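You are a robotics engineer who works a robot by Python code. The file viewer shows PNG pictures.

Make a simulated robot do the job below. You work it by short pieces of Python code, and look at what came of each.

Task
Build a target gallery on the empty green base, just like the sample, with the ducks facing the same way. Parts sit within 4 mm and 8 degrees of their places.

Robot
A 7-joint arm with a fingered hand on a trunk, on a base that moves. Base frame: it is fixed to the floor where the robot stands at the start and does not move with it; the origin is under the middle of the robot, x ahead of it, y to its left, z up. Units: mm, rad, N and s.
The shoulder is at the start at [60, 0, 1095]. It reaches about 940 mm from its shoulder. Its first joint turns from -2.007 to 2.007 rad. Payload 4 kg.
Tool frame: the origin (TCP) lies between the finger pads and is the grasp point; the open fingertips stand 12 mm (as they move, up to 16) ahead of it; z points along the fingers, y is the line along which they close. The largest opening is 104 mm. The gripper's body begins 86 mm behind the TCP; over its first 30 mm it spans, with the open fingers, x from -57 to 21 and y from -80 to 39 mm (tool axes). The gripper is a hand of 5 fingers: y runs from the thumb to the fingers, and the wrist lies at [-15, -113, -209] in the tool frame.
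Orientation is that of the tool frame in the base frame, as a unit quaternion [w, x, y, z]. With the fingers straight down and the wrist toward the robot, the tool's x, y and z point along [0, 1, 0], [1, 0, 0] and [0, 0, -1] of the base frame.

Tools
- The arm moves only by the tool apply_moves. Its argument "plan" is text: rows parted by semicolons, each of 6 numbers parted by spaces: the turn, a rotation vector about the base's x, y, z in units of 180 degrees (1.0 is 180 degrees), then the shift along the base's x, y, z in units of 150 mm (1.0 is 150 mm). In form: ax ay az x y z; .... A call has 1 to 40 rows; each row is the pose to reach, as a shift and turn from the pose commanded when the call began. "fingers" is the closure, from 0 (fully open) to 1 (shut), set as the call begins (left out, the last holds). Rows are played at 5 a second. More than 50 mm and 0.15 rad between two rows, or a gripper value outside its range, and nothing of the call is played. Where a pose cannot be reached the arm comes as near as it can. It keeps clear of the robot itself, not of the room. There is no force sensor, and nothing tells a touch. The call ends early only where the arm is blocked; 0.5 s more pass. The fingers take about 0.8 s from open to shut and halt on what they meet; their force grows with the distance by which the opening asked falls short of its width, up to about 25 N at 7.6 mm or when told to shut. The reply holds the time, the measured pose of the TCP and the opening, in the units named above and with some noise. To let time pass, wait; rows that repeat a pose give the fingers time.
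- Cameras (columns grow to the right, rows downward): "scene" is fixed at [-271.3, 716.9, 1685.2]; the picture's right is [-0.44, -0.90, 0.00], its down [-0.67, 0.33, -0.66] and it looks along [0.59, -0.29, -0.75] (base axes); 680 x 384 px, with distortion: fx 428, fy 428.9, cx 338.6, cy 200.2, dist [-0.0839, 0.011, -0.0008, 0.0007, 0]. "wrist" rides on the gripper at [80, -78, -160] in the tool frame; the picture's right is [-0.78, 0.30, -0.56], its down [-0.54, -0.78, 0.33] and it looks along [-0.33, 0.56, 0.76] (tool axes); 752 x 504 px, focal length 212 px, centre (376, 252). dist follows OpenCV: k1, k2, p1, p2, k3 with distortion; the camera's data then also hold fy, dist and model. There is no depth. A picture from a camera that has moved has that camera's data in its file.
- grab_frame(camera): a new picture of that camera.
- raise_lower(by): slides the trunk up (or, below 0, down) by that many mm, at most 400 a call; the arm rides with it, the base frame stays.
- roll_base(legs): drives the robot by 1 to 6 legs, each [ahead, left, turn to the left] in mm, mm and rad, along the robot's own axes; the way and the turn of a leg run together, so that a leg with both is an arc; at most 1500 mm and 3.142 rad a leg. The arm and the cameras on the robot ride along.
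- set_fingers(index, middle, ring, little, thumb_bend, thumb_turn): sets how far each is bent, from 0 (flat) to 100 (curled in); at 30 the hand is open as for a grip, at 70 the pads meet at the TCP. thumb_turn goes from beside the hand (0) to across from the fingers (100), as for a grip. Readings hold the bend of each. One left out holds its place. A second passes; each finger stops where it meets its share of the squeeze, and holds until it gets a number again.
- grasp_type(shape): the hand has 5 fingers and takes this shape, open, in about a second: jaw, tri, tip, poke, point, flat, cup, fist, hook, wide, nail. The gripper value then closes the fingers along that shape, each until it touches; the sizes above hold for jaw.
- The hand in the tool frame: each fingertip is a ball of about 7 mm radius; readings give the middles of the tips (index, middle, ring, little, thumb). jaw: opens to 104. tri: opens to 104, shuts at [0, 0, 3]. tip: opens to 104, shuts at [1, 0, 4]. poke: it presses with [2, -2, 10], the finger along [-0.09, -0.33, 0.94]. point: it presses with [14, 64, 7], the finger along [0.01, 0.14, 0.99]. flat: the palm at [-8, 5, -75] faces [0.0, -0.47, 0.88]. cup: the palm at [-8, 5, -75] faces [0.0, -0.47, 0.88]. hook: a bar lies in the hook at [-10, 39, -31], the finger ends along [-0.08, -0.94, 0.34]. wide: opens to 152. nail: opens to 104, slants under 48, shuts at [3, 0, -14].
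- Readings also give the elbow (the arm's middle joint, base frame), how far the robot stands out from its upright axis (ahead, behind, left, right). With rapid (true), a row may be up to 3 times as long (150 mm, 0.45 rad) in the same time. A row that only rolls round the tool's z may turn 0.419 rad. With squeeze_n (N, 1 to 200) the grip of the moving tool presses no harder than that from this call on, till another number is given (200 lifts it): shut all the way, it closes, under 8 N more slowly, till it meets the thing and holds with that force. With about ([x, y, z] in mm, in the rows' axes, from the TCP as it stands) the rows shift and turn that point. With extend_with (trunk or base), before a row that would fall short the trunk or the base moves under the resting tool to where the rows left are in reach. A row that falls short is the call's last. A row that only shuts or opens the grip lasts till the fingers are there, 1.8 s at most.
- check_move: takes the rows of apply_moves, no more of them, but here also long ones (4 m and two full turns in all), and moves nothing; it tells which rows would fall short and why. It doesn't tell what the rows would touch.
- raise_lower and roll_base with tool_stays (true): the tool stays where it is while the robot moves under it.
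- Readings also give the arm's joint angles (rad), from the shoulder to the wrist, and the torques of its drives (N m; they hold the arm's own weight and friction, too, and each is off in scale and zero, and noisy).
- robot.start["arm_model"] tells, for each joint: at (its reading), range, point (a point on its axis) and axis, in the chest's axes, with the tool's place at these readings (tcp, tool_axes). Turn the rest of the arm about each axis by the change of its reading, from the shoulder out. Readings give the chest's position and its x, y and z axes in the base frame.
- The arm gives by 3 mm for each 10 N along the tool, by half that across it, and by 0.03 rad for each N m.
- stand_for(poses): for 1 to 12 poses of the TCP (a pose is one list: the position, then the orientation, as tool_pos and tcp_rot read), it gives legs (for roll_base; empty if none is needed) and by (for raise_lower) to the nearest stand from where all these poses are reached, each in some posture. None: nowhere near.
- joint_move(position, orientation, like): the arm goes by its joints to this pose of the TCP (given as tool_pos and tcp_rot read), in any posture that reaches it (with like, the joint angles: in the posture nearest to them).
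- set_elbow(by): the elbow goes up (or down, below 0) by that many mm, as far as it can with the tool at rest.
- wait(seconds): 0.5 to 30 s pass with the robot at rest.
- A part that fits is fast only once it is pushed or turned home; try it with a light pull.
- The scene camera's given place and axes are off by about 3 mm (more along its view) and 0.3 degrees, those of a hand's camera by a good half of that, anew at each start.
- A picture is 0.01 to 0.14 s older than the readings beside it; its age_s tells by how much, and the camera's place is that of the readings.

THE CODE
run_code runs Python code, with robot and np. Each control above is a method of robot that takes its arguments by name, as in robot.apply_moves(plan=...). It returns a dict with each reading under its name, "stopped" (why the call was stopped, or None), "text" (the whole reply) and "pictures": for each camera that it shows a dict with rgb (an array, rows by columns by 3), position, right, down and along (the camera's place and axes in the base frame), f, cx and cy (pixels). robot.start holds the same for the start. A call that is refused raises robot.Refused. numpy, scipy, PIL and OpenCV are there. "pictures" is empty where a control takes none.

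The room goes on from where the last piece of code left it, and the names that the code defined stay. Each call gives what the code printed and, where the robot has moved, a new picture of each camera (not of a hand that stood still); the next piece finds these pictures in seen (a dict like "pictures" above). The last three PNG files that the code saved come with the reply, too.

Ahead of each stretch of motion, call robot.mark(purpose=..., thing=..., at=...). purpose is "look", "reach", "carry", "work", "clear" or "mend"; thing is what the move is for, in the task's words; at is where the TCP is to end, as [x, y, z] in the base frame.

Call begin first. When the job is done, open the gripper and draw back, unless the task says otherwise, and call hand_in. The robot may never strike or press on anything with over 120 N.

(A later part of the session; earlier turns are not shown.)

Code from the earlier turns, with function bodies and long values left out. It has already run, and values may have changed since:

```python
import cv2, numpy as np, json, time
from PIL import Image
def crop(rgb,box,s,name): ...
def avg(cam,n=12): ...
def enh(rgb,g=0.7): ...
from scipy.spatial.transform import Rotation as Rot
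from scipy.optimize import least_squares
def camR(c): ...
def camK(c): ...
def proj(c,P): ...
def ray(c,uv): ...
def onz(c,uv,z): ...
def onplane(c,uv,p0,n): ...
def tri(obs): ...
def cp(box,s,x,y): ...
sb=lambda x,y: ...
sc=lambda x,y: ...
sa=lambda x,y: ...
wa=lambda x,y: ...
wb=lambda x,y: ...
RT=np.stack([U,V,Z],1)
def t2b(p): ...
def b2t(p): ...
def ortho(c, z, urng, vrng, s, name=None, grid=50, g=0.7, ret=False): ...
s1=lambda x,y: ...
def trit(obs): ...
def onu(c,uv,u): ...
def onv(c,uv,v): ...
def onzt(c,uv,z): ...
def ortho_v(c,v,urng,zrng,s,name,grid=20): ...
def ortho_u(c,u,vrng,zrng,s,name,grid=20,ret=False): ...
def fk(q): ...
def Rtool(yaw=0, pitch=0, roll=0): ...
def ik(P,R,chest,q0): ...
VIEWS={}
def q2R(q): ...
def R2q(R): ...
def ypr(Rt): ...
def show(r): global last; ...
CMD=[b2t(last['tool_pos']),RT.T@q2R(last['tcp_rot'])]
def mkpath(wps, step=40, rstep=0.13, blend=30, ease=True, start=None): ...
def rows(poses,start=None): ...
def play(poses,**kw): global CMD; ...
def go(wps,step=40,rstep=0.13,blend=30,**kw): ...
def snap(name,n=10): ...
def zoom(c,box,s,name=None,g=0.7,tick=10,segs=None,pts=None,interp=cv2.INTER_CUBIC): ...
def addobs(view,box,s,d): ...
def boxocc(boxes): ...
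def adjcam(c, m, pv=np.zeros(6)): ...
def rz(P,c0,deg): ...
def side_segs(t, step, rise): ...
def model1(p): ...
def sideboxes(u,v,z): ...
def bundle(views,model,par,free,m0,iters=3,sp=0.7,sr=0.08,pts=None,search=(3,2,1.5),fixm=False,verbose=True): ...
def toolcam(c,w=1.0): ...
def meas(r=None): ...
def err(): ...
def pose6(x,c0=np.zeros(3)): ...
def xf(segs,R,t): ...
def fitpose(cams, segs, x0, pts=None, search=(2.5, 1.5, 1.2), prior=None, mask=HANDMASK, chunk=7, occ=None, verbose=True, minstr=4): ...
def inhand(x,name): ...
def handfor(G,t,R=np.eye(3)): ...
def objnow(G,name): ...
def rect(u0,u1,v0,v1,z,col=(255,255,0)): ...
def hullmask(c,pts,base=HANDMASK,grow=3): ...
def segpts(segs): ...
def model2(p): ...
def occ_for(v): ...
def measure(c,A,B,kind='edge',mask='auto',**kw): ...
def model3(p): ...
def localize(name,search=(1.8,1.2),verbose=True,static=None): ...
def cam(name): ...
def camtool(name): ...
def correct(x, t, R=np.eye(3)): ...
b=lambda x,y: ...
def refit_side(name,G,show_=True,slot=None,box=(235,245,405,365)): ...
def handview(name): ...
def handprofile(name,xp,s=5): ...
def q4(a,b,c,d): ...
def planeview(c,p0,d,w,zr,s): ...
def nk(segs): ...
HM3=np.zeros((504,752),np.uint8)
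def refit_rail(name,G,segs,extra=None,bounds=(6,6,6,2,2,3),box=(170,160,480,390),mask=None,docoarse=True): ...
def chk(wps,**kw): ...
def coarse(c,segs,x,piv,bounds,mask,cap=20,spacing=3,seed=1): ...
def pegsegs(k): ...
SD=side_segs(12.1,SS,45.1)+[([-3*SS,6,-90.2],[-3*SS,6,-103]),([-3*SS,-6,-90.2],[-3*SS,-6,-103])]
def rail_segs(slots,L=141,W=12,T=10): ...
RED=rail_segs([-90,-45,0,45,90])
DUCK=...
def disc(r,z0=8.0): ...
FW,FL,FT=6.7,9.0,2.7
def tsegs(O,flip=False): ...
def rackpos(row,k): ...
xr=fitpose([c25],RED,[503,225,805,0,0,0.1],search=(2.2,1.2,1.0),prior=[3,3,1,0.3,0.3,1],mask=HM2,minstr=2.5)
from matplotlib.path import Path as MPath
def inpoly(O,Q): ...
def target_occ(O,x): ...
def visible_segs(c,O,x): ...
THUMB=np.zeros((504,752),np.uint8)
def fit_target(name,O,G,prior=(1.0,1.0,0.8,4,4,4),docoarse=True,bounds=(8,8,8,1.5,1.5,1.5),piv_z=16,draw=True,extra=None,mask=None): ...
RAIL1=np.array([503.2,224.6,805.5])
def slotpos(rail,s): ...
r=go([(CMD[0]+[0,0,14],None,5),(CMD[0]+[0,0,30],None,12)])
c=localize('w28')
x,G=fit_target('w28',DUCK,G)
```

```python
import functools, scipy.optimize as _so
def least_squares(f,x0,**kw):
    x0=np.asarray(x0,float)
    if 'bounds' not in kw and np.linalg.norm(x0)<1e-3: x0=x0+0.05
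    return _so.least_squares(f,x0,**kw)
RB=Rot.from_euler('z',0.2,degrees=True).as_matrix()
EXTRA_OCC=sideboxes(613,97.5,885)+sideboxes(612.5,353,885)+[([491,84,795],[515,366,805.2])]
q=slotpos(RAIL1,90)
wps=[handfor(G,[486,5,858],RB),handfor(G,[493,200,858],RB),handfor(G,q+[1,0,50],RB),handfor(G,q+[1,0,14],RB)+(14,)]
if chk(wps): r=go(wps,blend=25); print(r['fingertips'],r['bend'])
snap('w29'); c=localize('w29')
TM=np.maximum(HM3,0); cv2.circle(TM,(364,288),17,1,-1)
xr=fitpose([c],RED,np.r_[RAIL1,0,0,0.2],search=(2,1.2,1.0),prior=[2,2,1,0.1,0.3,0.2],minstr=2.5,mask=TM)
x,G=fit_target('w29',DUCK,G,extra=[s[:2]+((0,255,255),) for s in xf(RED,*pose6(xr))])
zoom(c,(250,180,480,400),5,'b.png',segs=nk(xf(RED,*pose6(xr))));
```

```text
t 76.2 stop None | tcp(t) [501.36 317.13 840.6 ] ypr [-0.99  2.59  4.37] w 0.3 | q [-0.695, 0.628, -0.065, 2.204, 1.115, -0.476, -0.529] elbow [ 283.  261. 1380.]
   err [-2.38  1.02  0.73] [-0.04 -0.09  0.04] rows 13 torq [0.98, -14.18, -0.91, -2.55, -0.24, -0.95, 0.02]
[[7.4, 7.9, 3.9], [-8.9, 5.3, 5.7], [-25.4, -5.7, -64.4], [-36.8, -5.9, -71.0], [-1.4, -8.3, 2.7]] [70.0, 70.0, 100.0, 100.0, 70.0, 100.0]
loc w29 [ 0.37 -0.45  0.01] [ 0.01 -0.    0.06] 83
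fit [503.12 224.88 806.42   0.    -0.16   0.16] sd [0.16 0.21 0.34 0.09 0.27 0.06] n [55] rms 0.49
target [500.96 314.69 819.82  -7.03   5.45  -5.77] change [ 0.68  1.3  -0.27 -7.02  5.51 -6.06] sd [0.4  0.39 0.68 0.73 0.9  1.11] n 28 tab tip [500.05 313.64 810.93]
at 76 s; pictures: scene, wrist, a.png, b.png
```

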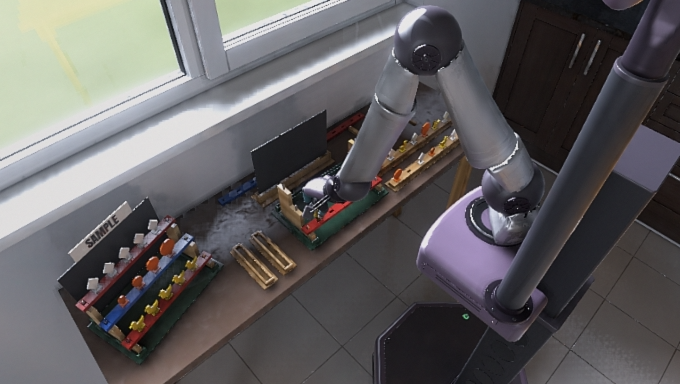

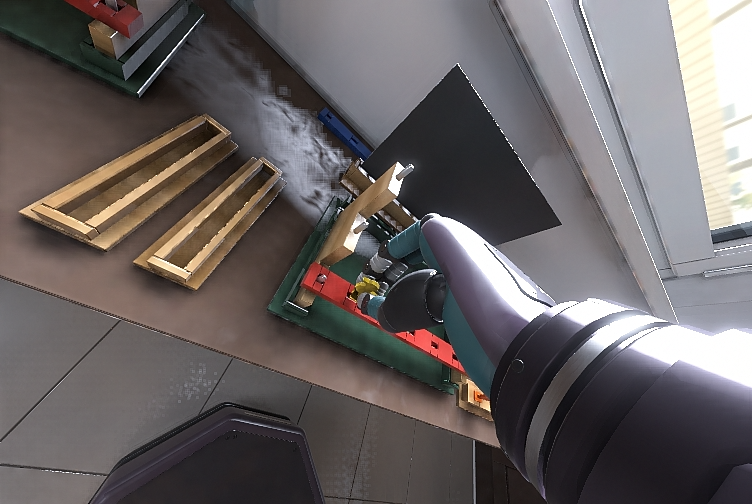

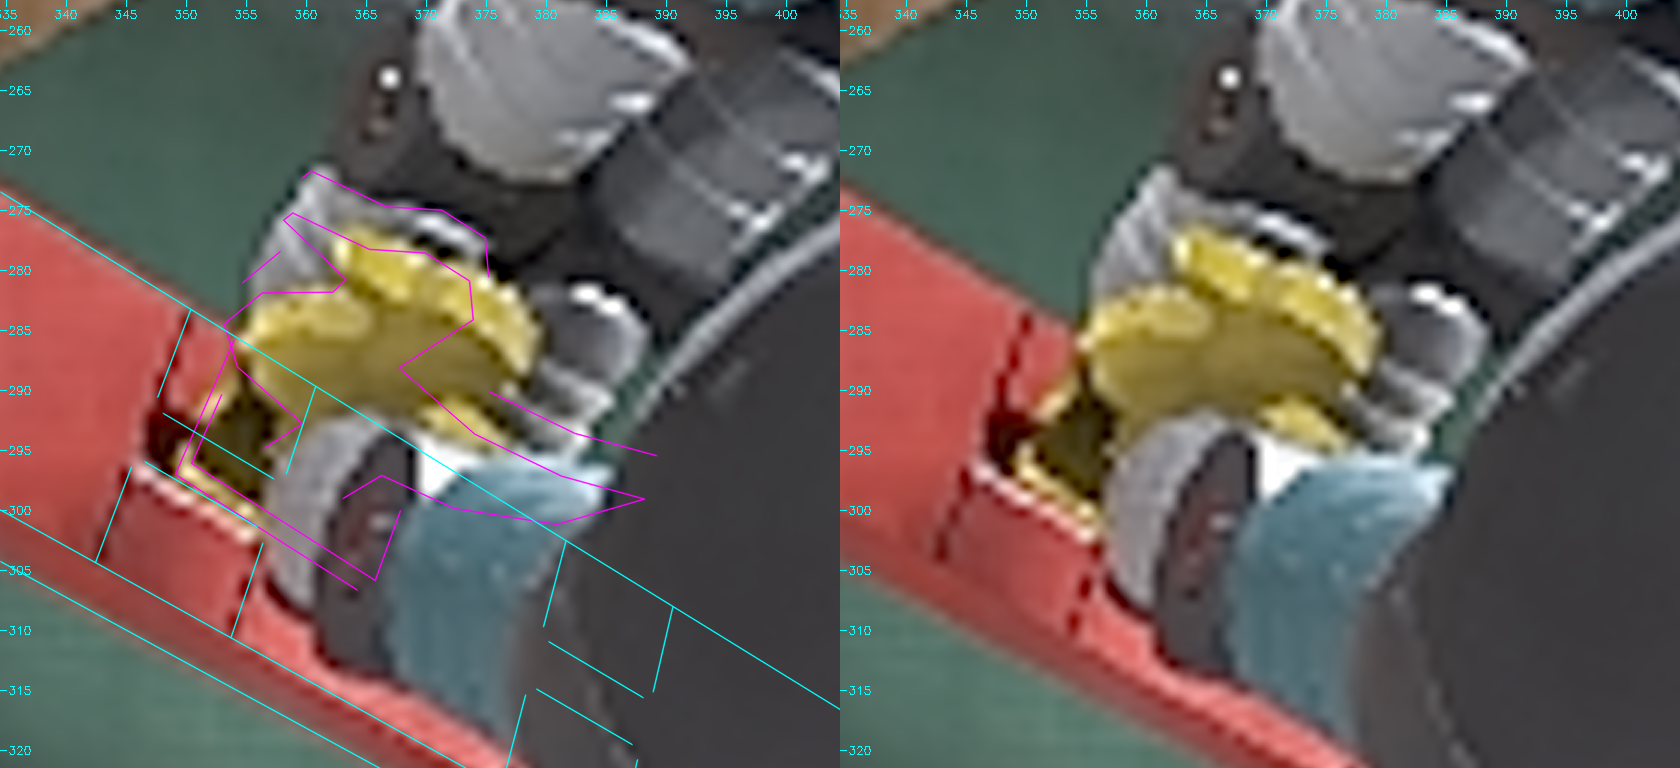

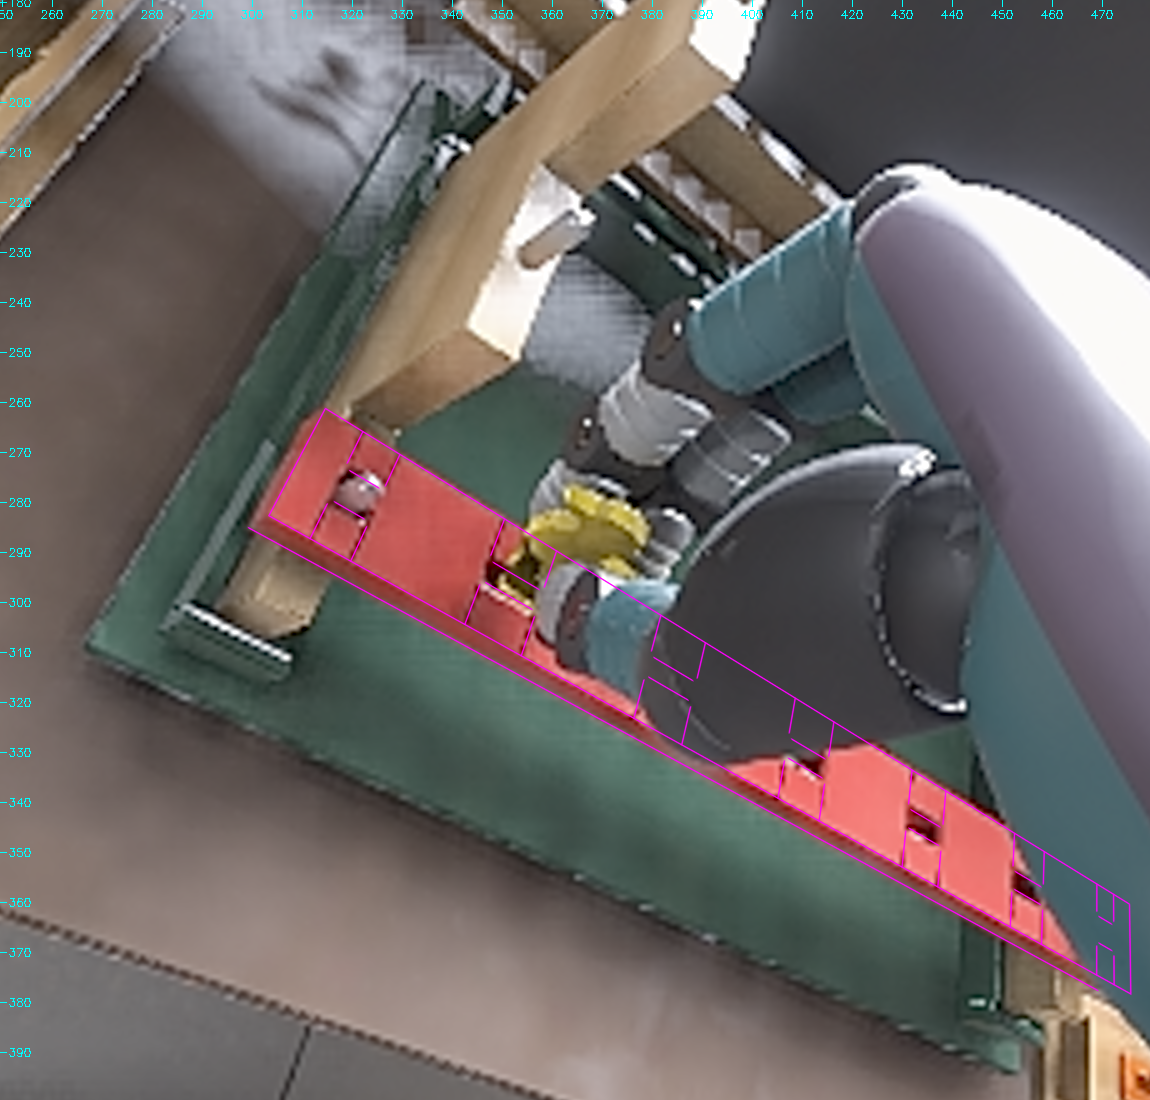

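```python
from scipy.optimize import differential_evolution, minimize
ROI=(338,256,400,312)
def colprob(c,kind):
    im=c['f32'][ROI[1]:ROI[3],ROI[0]:ROI[2]]; R,Gc,B=im[...,0],im[...,1],im[...,2]
    if kind=='yellow': y=(np.minimum(R,Gc)-B)/(np.maximum(R,Gc)+15); return np.clip((y-0.08)/0.32,0,1)
    if kind=='orange': y=(R-B)/(R+15); return np.clip((y-0.12)/0.42,0,1)
    if kind=='white': y=(im.max(2)-im.min(2))/(im.max(2)+10); return np.clip((0.36-y)/0.2,0,1)*np.clip((im.max(2)-35)/25,0,1)
def silhouette(pj,O,R,t,ss=4):
    H,W=(ROI[3]-ROI[1])*ss,(ROI[2]-ROI[0])*ss; m=np.zeros((H,W),np.uint8); n=len(O)
    P=np.r_[np.c_[np.full(n,-2.),O],np.c_[np.full(n,2.),O],[[a,b,z] for a in(-FW,FW) for b in(-FL,FL) for z in (0,FT)]]
    q=np.round(((pj(P@R.T+t)-ROI[:2]+0.5)*ss-0.5)*8).astype(np.int32)
    cv2.fillPoly(m,[q[:n]],255,8,3); cv2.fillPoly(m,[q[n:2*n]],255,8,3)
    for i in range(n-1): cv2.fillConvexPoly(m,q[[i,i+1,n+i+1,n+i]],255,8,3)
    cv2.fillConvexPoly(m,cv2.convexHull(q[2*n:]),255,8,3)
    return cv2.resize(m,(W//ss,H//ss),interpolation=cv2.INTER_AREA).astype(np.float32)/255
def fit_target(name,O,G,kind='yellow',prior=(1.0,1.0,0.8,5,4,4),bounds=(2.5,2.5,2,14,10,10),piv_z=16,draw=True,extra=None,mask=None,wcol=1.0,seed=1,ignore=None,pts=None):
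    mask=THUMB if mask is None else mask
    c=cam(name); x0=objnow(G,name); R0,t0=pose6(x0); piv=R0@[0,0,piv_z]+t0; prior=np.array(prior,float)
    Rc=camR(c)@RT; pc=b2t(c['position']); cc=np.array([c['cx'],c['cy']])
    def pj(X): q=(X-pc)@Rc.T; return q[:,:2]/q[:,2:]*c['f']+cc
    def mk(d): D=Rot.from_rotvec(np.radians(d[3:])).as_matrix(); return D@R0,piv+D@(t0-piv)+d[:3]
    obs=colprob(c,kind); wt=1-mask[ROI[1]:ROI[3],ROI[0]:ROI[2]].astype(np.float32)
    if ignore is not None: wt=wt*(1-ignore[ROI[1]:ROI[3],ROI[0]:ROI[2]])
    img=cv2.GaussianBlur(c['f32'],(0,0),0.5); F=(np.dstack([cv2.Sobel(img,cv2.CV_32F,1,0)/8,cv2.Sobel(img,cv2.CV_32F,0,1)/8])*(1-mask)[...,None]).astype(np.float32)
    d=np.zeros(6)
    for it in range(2):
        R,t=mk(d); S=visible_segs(c,O,np.r_[t,np.degrees(Rot.from_matrix(R).as_rotvec())]); A=np.array([s[0] for s in S]);B=np.array([s[1] for s in S])
        n=np.maximum((np.linalg.norm(pj(B@R.T+t)-pj(A@R.T+t),axis=1)).round().astype(int),1)
        P=np.concatenate([A[i]+((np.arange(n[i])+.5)/n[i])[:,None]*(B[i]-A[i]) for i in range(len(A))]); D=np.concatenate([np.tile((B[i]-A[i])/np.linalg.norm(B[i]-A[i]),(n[i],1)) for i in range(len(A))])
        def score(d,parts=False):
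            R,t=mk(d); uv=pj(P@R.T+t); e=pj((P+D*0.5)@R.T+t)-uv; e/=np.linalg.norm(e,axis=1)[:,None]
            i=uv[:,0].astype(int);j=uv[:,1].astype(int); a=(uv[:,0]-i)[:,None];b=(uv[:,1]-j)[:,None]
            Fv=F[j,i]*(1-a)*(1-b)+F[j,i+1]*a*(1-b)+F[j+1,i]*(1-a)*b+F[j+1,i+1]*a*b
            g=np.linalg.norm(-Fv[:,0:3]*e[:,1:2]+Fv[:,3:6]*e[:,0:1],axis=1); se=-np.tanh(g/45).sum()
            m=cv2.GaussianBlur(silhouette(lambda X:pj(X)+CSH,O,R,t),(0,0),0.8); sc_=((m-obs)**2*wt).sum()
            sp_=0.5*((d/prior)**2).sum()*0.5
            if pts: sp_+=sum(((pj((R@np.array(p,float)+t)[None])[0]-q)**2).sum() for p,q in pts)*4
            return (se,sc_,sp_) if parts else se+wcol*sc_+sp_
        if it==0: d=differential_evolution(score,[(-b,b) for b in bounds],seed=seed,maxiter=60,popsize=14,tol=1e-3,polish=False,x0=np.zeros(6)).x
        else:
            s_=np.array([.3,.3,.4,1.5,1.5,1.5]); d=minimize(score,d,method='Nelder-Mead',options=dict(initial_simplex=np.vstack([d,d+np.diag(s_)]),xatol=0.03,fatol=0.01,maxfev=900)).x
    R,t=mk(d); x=np.r_[t,np.degrees(Rot.from_matrix(R).as_rotvec())]
    print('target',x,'change',d,'score',np.round(score(d,True),1),'tab tip',R@[0,0,-9]+t)
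    if draw:
        box=(335,254,405,318); a=zoom(c,box,12,segs=nk(xf(visible_segs(c,O,x),R,t))+(extra or []),tick=5); b=zoom(c,box,12,tick=5); Image.fromarray(np.hstack([a,b])).save(draw if isinstance(draw,str) else 'a.png')
    return x,inhand(x,name)
G27=inhand(np.r_[rackpos('N',2),0,0,0.2],'w27')
for CSH in (np.array([0,0.]),np.array([-0.5,-0.5])):
    t0=time.time(); fit_target('w27',DUCK,G27,draw='b.png'); print(time.time()-t0)
    x,G=fit_target('w29',DUCK,G27); fit_target('w29',DUCK,G27,seed=5,draw=False)
```

```text
target [478.24 -23.96 775.12   4.16   2.77   0.24] change [-0.45  1.08  0.26  4.15  2.78  0.04] score [-50.1 113.    0.7] tab tip [477.8  -23.31 766.15]
9.697883605957031
target [501.25 315.57 820.03   1.64  -0.01  -3.07] change [-0.37 -0.22  0.26  5.96  2.64 -1.8 ] score [-78.1  18.2   0.6] tab tip [501.25 315.82 811.03]
target [501.   315.5  820.43   1.22  -0.56  -4.88] change [-0.78 -0.17  0.67  5.58  2.02 -3.6 ] score [-74.8  17.3   0.9] tab tip [501.09 315.68 811.43]
target [478.14 -24.4  775.69   3.81   1.96  -1.26] change [-0.79  0.73  0.85  3.8   1.97 -1.46] score [-51.2 113.2   0.8] tab tip [477.84 -23.8  766.72]
9.32656979560852
target [501.2  314.77 820.52   1.03  -0.72  -4.12] change [-0.62 -0.84  0.76  5.36  1.9  -2.83] score [-71.7  17.4   1. ] tab tip [501.31 314.93 811.53]
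target [501.11 314.76 820.63   0.89  -0.6   -4.1 ] change [-0.67 -0.82  0.87  5.22  2.02 -2.83] score [-74.6  17.4   1. ] tab tip [501.21 314.89 811.63]
at 76 s; pictures: b.png, a.png
```

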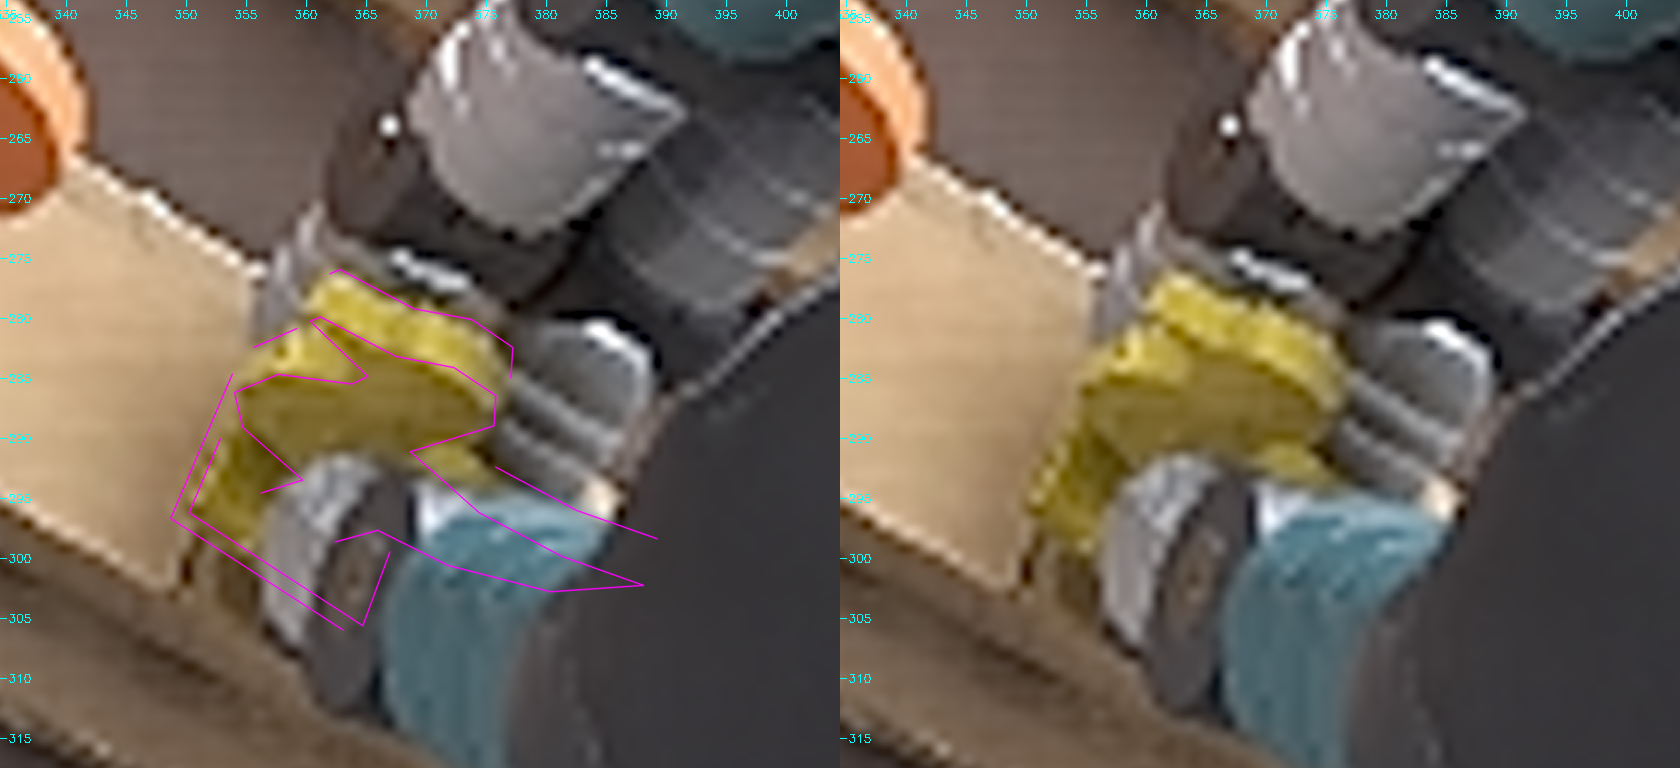

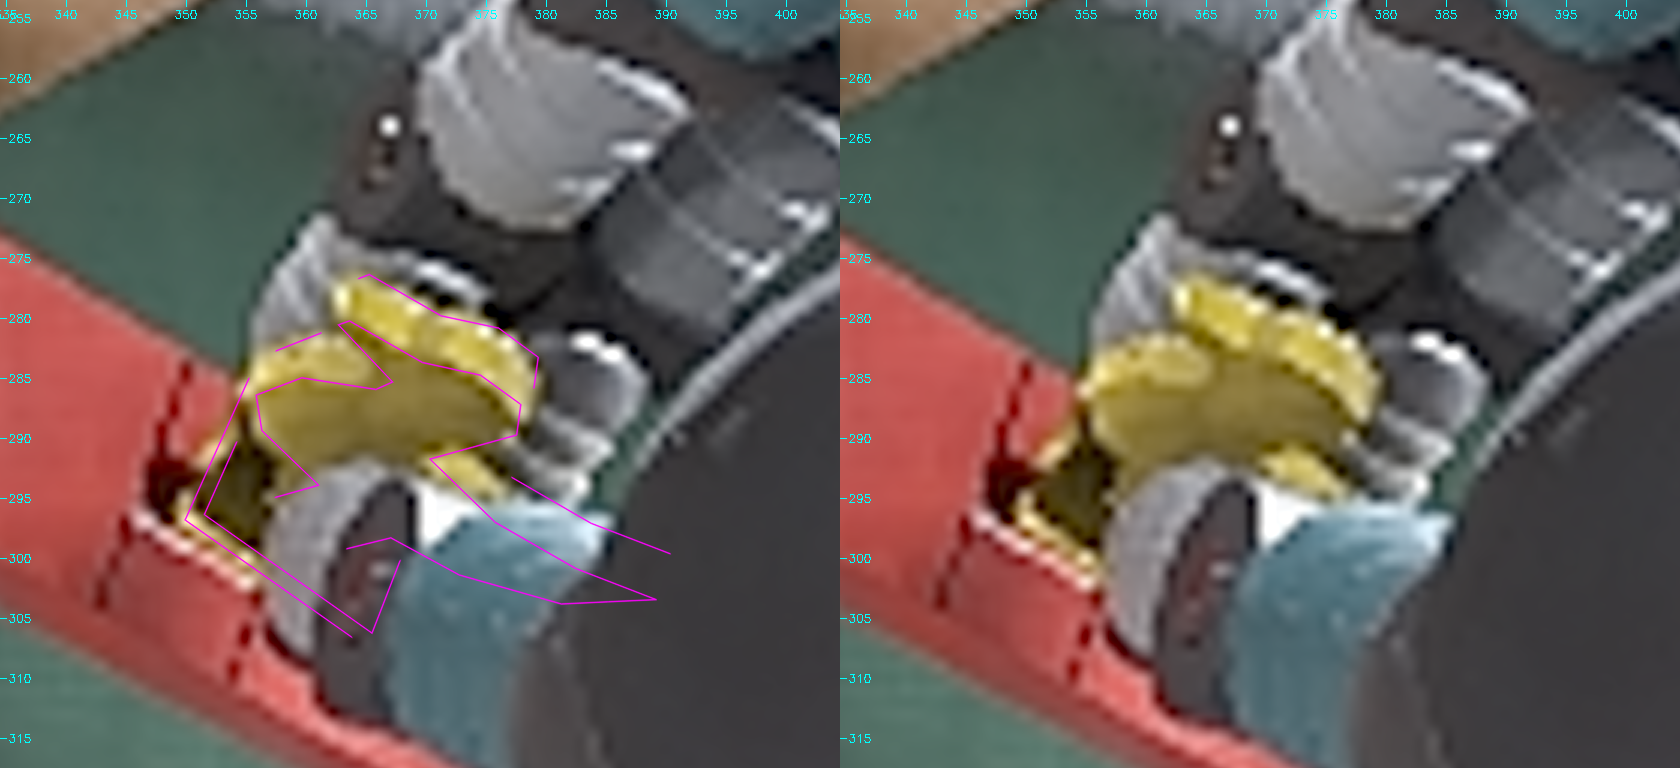

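```python
CSH=np.array([-0.2,-0.2])
x=np.array([501.15,315.3,820.3,1.3,-0.4,-3.4]); G=inhand(x,'w29'); q=np.array([503.1,314.6,805.5])
t1=correct(x,q+[0,0,11.5],RB); t2=correct(x,q+[0,0,4],RB)
r=go([t1+(3,),t2+(3,)],rstep=0.035,blend=0.5); print(r['fingertips'],r['bend'])
snap('w30'); c=localize('w30')
xr=fitpose([c],RED,np.r_[RAIL1,0,0,0.2],search=(2,1.2,1.0),prior=[2,2,0.3,0.1,0.3,0.2],minstr=2.5,mask=TM)
x,G=fit_target('w30',DUCK,G,extra=[s[:2]+((0,255,255),) for s in xf(RED,*pose6(xr))])
```

```text
t 77.8 stop None | tcp(t) [503.9  314.48 830.2 ] ypr [2.71 2.16 5.64] w 0.3 | q [-0.667, 0.658, -0.052, 2.197, 1.014, -0.476, -0.51] elbow [ 296.  266. 1373.]
   err [-1.85 -1.54  1.18] [-0.01 -0.08  0.09] rows 6 torq [1.29, -14.23, -1.18, -2.02, -0.21, -1.04, 0.0]
[[8.8, 7.2, 4.2], [-8.2, 5.3, 4.2], [-25.4, -5.7, -64.4], [-36.8, -5.9, -71.0], [-0.2, -9.2, 3.5]] [70.0, 70.0, 100.0, 100.0, 70.0, 100.0]
loc w30 [-0.53  0.49 -0.32] [ 0.03 -0.13  0.05] 107
fit [503.11 224.08 805.75   0.02  -0.2    0.16] sd [0.12 0.17 0.21 0.08 0.27 0.05] n [65] rms 0.52
target [502.74 314.29 810.6    1.63  -0.21  -0.4 ] change [-0.53  0.46  0.64  1.6  -0.09 -0.64] score [-70.1  15.    0.3] tab tip [502.78 314.55 801.6 ]
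at 78 s; pictures: scene, wrist, a.png
```

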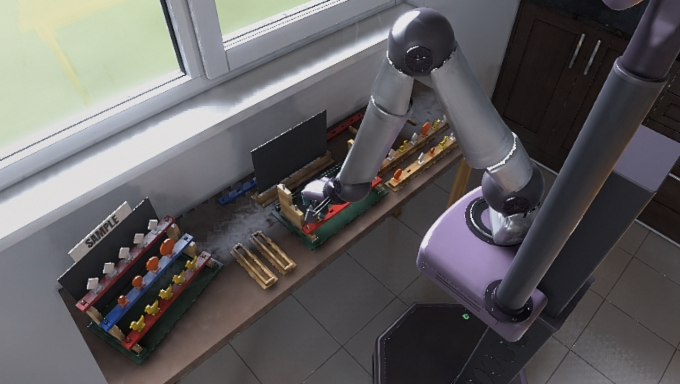

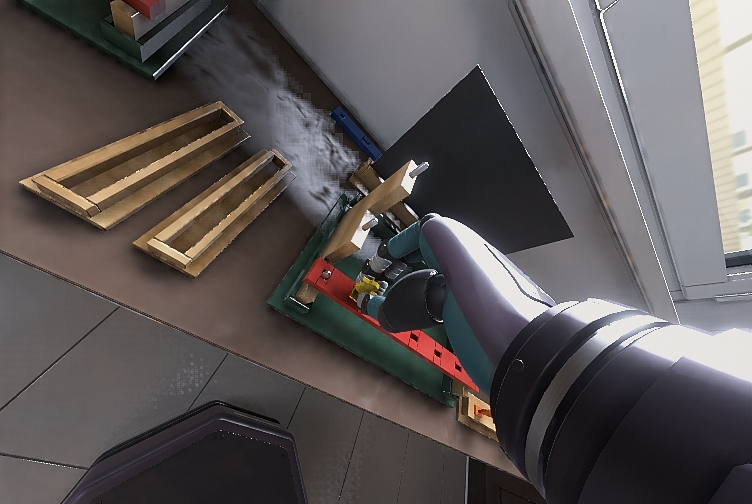

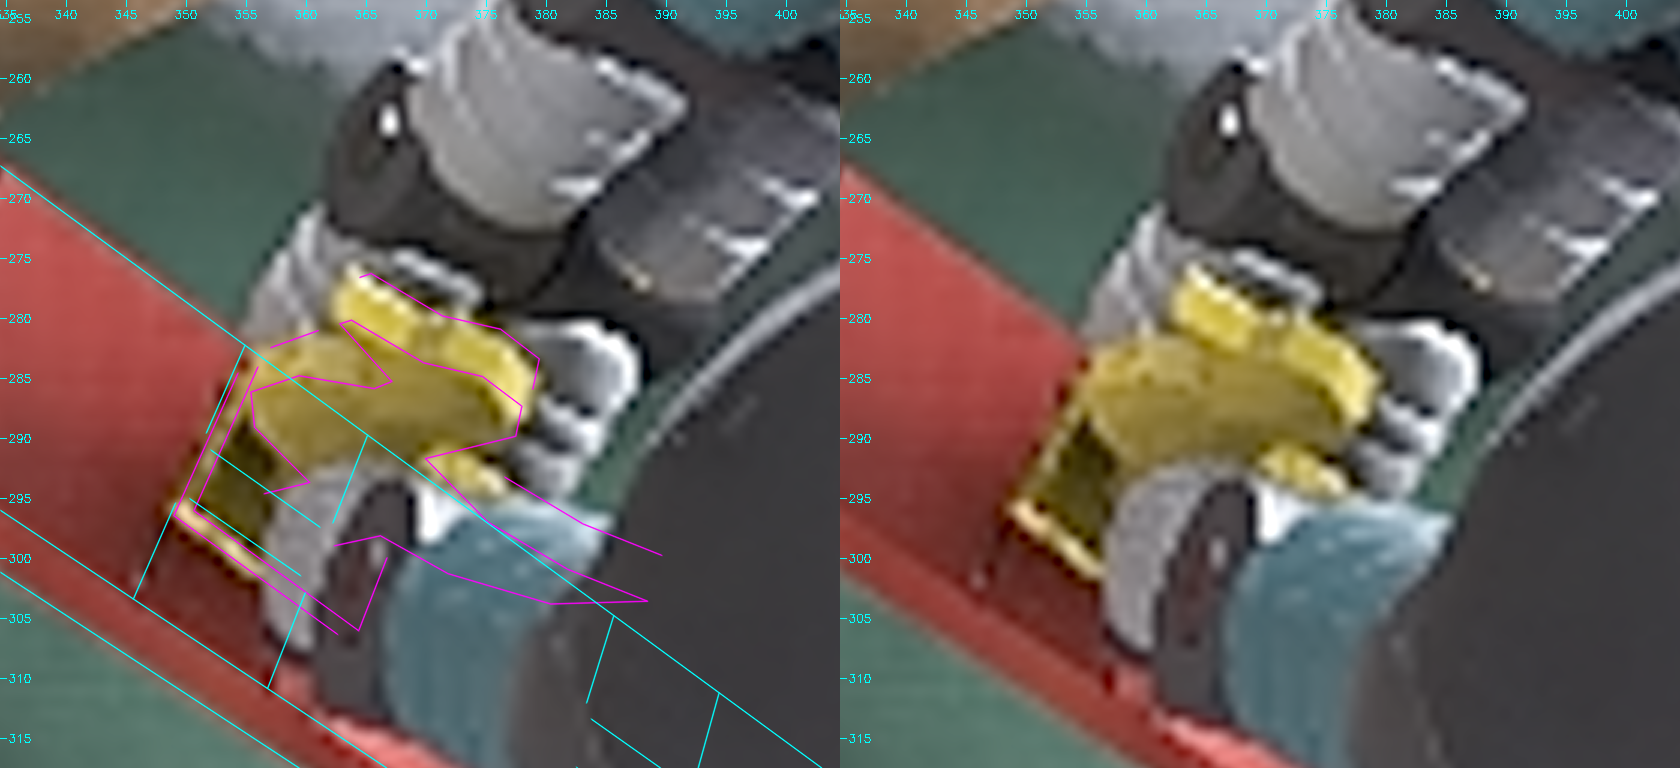

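```python
robot.mark(purpose='work',thing='press the first duck home',at=t2b(meas()[0]+[0,0,-5]).tolist())
r=go([(CMD[0]+[0.2,-0.1,-7.5],None,3)]); print(r['fingertips'],r['bend'])
snap('w31'); c=localize('w31')
xr=fitpose([c],RED,np.r_[RAIL1,0,0,0.2],search=(2,1.2,1.0),prior=[2,2,0.3,0.1,0.3,0.2],minstr=2.5,mask=TM)
x,G=fit_target('w31',DUCK,G,extra=[s[:2]+((0,255,255),) for s in xf(RED,*pose6(xr))])
ims=[ortho_u(cam(v),u,(-340,70),(765,840),4,None,grid=1000,ret=True) for v,u in (('w0',552.5),('w0',477.5))]
Image.fromarray(np.vstack(ims)).save('b.png'); zoom(VIEWS['w0'],(190,200,345,300),10,'c.png');
```

```text
t 78.9 stop None | tcp(t) [504.11 316.19 824.9 ] ypr [2.71 2.16 5.64] w 0.3 | q [-0.658, 0.679, -0.042, 2.192, 0.99, -0.49, -0.483] elbow [ 303.  264. 1366.]
   err [-1.85  0.28  3.38] [-0.01 -0.08  0.09] rows 4 torq [1.11, -11.6, -0.49, -1.21, -0.11, -0.16, 0.01]
[[8.8, 7.2, 4.2], [-8.2, 5.3, 4.2], [-25.4, -5.7, -64.4], [-36.8, -5.9, -71.0], [-0.2, -9.2, 3.5]] [70.0, 71.0, 100.0, 100.0, 69.0, 100.0]
loc w31 [-0.06 -0.43 -0.14] [ 0.02 -0.1   0.01] 104
fit [503.24 224.41 805.91  -0.04  -0.11   0.15] sd [0.12 0.18 0.22 0.09 0.27 0.06] n [57] rms 0.52
target [503.45 314.64 806.18   1.23  -0.15  -0.99] change [ 0.24  0.06  0.86 -0.41  0.08 -0.54] score [-71.6  16.5   0.3] tab tip [503.47 314.83 797.18]
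at 79 s; pictures: scene, wrist, a.png, b.png, c.png
```

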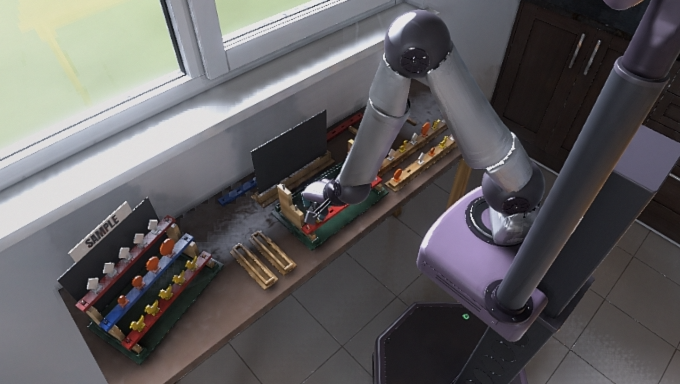

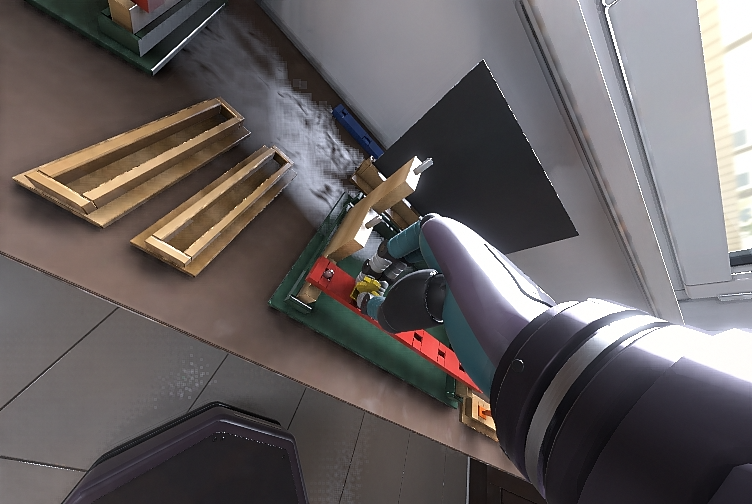

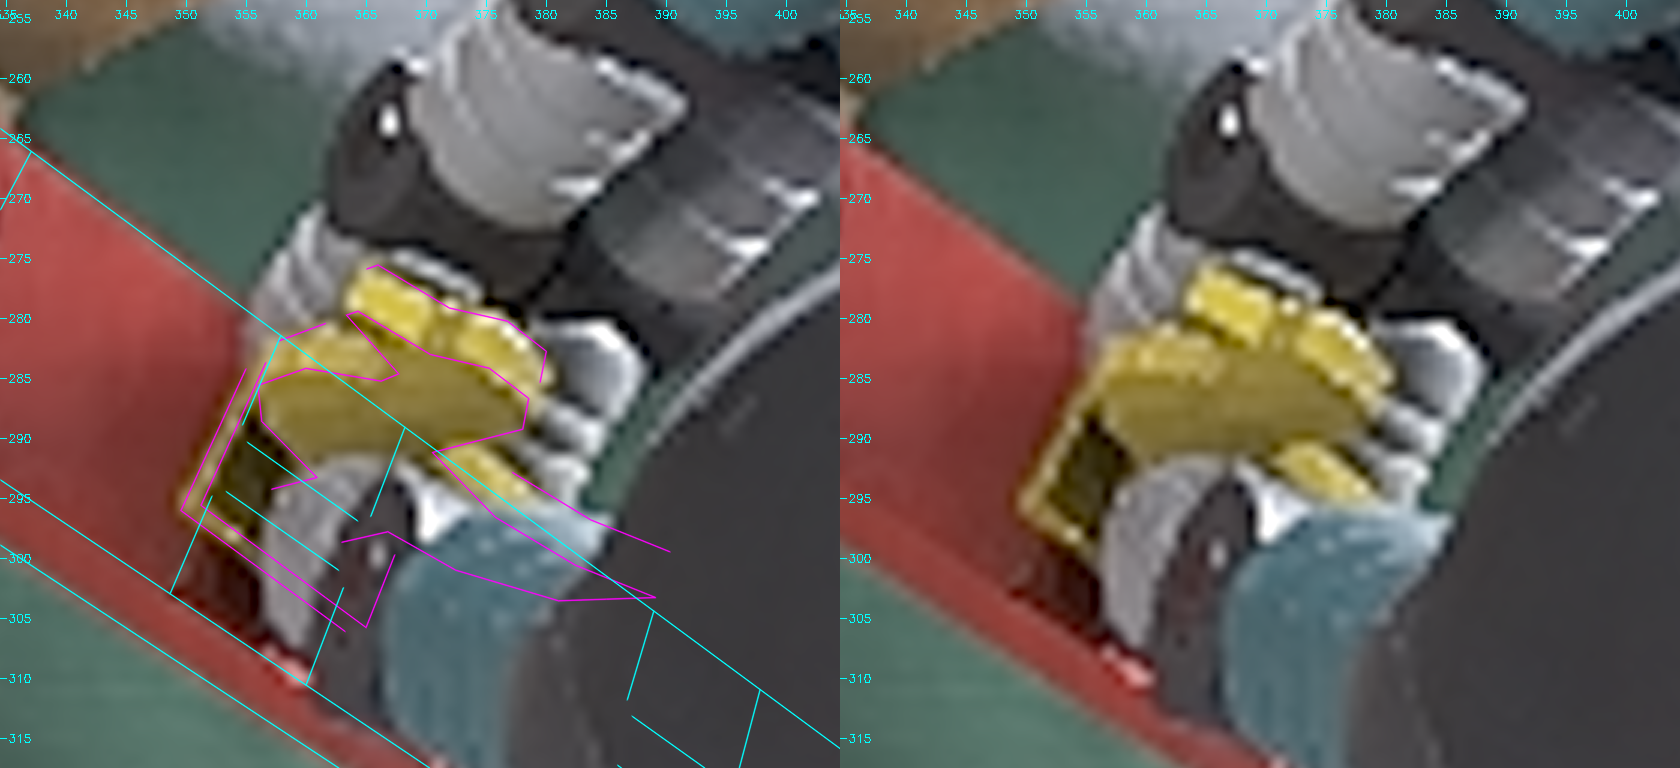

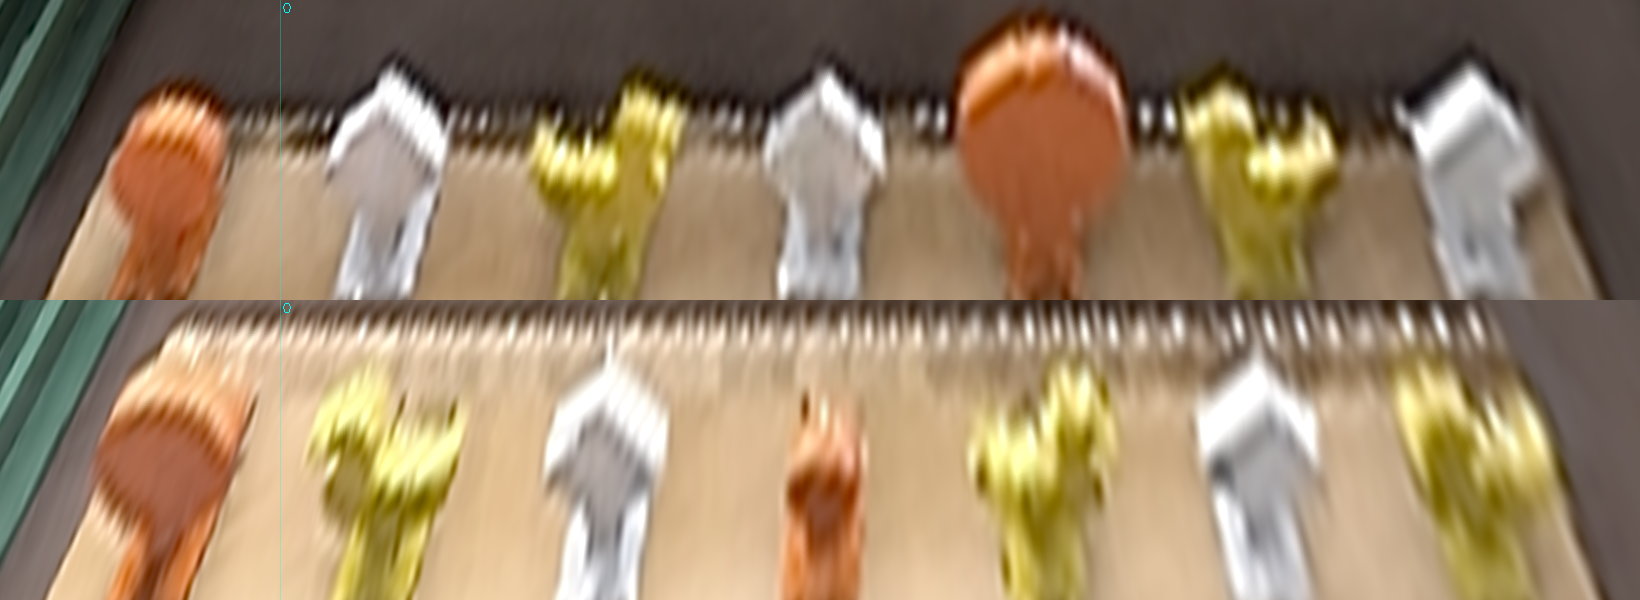

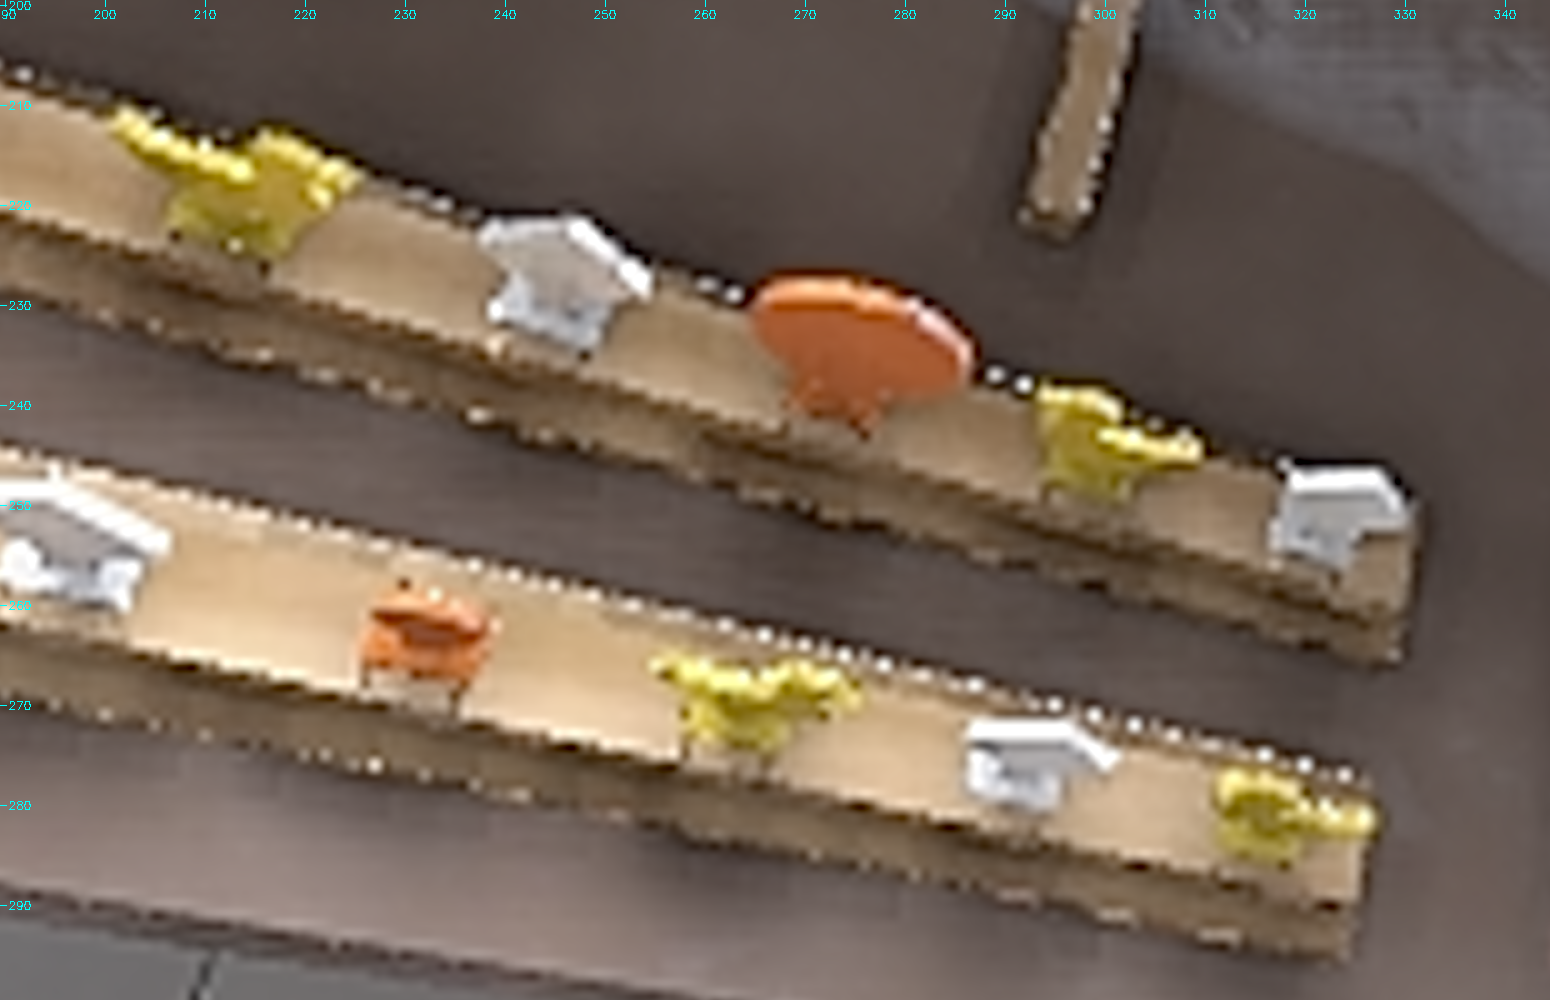

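```python
NV=[31]
def shot(n=10,loc=True):
    NV[0]+=1; name='w%d'%NV[0]; snap(name,n)
    if loc: localize(name)
    return name
def release(thing,closure=0.76,up=2.0):
    robot.mark(purpose='clear',thing=thing,at=t2b(meas()[0]+[0,0,50]).tolist())
    return play([(CMD[0]+[0,0,up],CMD[1]),(CMD[0]+[0,0,up+1],CMD[1])],fingers=closure)
def gopick(p,thing,gz,yaw=0.2,zc=884,rise=None,via=None,hover=18,**kw):
    robot.mark(purpose='reach',thing=thing,at=t2b(p+[0,0,gz]).tolist())
    Rg=Rtool(yaw); u0=CMD[0][0]
    wps=via or [(np.r_[CMD[0][:2],max(zc,CMD[0][2]+45)],None,28),([min(u0,492),45,zc],Rg)]
    wps=wps+[(np.r_[p[0]+2,p[1],p[2]+gz+hover+42],Rg),(p+[2,0,gz+hover],None,18)]
    if not chk(wps,blend=25): raise Exception('unreachable')
    r=go(wps,blend=25,**kw); print(r['fingertips'])
    return shot()
def showrack(name,O,p,flipyaw=0.2,fn='b.png'):
    c=cam(name); x=np.r_[p,0,0,flipyaw]; zoom(c,(315,245,425,335),9,fn,segs=nk(xf(visible_segs(c,O,x),*pose6(x))),tick=5)
def grip(name,p,gz,yaw=0.2,sq=6,dv=0,oyaw=0.2):
    P,Rh=camtool(name); ydir=Rh[:,1]; want=p+[0,dv,gz]+0.9*ydir*[1,1,0]
    d=want-P; d[2]-=1.2; print('shift',d)
    go([(CMD[0]+d*[1,1,0.6],None,8),(CMD[0]+d,None,6)],blend=2)
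    r=play([(CMD[0],CMD[1])],fingers=1.0,squeeze_n=sq); print(r['fingertips'],r['bend'])
    n=shot(); G=inhand(np.r_[p,0,0,oyaw],n); print('in hand',G[1]); return G,n
def carry(G,q,thing,zc=858,via=None,hover=14,rstep=0.13,lead=None):
    robot.mark(purpose='carry',thing=thing,at=t2b(handfor(G,q,RB)[0]).tolist())
    wps=[(CMD[0]+[0,0,13],None,6),(CMD[0]+[0,0,75],None,25)]+(via or [handfor(G,[490,45,zc],RB)])+[handfor(G,q+[1.8,0,hover+42],RB),handfor(G,q+[1.8,0,hover],RB)+(14,)]
    if not chk(wps,blend=25,rstep=rstep): raise Exception('unreachable')
    r=go(wps,blend=25,rstep=rstep); print(r['fingertips'],r['bend']); return shot()
def look(name,O,G,kind,rail,segs,**kw):
    c=cam(name); xr=fitpose([c],segs,np.r_[rail,0,0,0.2],search=(2,1.2,1.0),prior=[2,2,0.15,0.1,0.3,0.2],minstr=2.5,mask=TM,occ=boxocc(PLACED))
    x,G=fit_target(name,O,G,kind=kind,extra=[s[:2]+((0,255,255),) for s in xf(segs,*pose6(xr))[:5]],**kw); return x,G,xr
PLACED=[]
def placed(q,h=36,w=19): PLACED.extend([(q+[-7.5,-10,0.1],q+[7.5,10,3.5]),(q+[-3,-w,3],q+[3,w,h])])
def insert(x,xr,s,thing,press=2.5):
    R,t=pose6(xr); q=R@[0,s,0]+t; print('slot',q,'tab off',pose6(x)[0]@[0,0,-9]+x[:3]-q)
    robot.mark(purpose='work',thing=thing,at=t2b(meas()[0]+q-x[:3]).tolist())
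    t1=correct(x,q+[0,0,11],RB); t2=correct(x,q+[0,0,-press-0.8],RB)
    r=go([t1+(3,),t2+(3.6,)],rstep=0.04,blend=0.5); print(r['fingertips'],r['bend']); return shot()
RAIL1=np.array([503.2,224.5,805.7]); placed(slotpos(RAIL1,90))
release('first duck')
p=rackpos('N',7); n=gopick(p,'second duck',19.3); showrack(n,DUCK,p)
zoom(avg('scene'),(270,150,400,250),10,'c.png');
```

```text
t 79.9 stop None | tcp(t) [505.22 313.66 824.9 ] ypr [2.7  2.   5.61] w 24.3 | q [-0.66, 0.674, -0.045, 2.196, 0.993, -0.487, -0.489] elbow [ 299.  265. 1371.]
   err [-0.73 -2.25  0.38] [0.01 0.08 0.08] rows 2 torq [0.53, -15.3, -1.14, -2.29, -0.18, -0.86, -0.01]
t 85.4 stop None | tcp(t) [ 479.39 -298.81  813.6 ] ypr [ 0.45  0.   -0.  ] w 26.8 | q [1.751, 1.339, 1.089, 1.513, -0.857, 0.545, -0.661] elbow [  72. -204. 1175.]
   err [-2.89  2.39  1.5 ] [0.   0.   0.25] rows 21 torq [0.52, -20.25, 6.41, -1.51, 0.2, -0.8, 0.05]
[[9.3, 20.1, 4.2], [-8.3, 19.9, 3.9], [-24.4, -7.0, -56.0], [-35.0, -7.4, -62.7], [0.1, -21.1, 2.5]]
loc w32 [-0.01  0.41 -1.54] [ 0.03  0.06 -0.03] 153
at 85 s; pictures: scene, wrist, b.png, c.png
```

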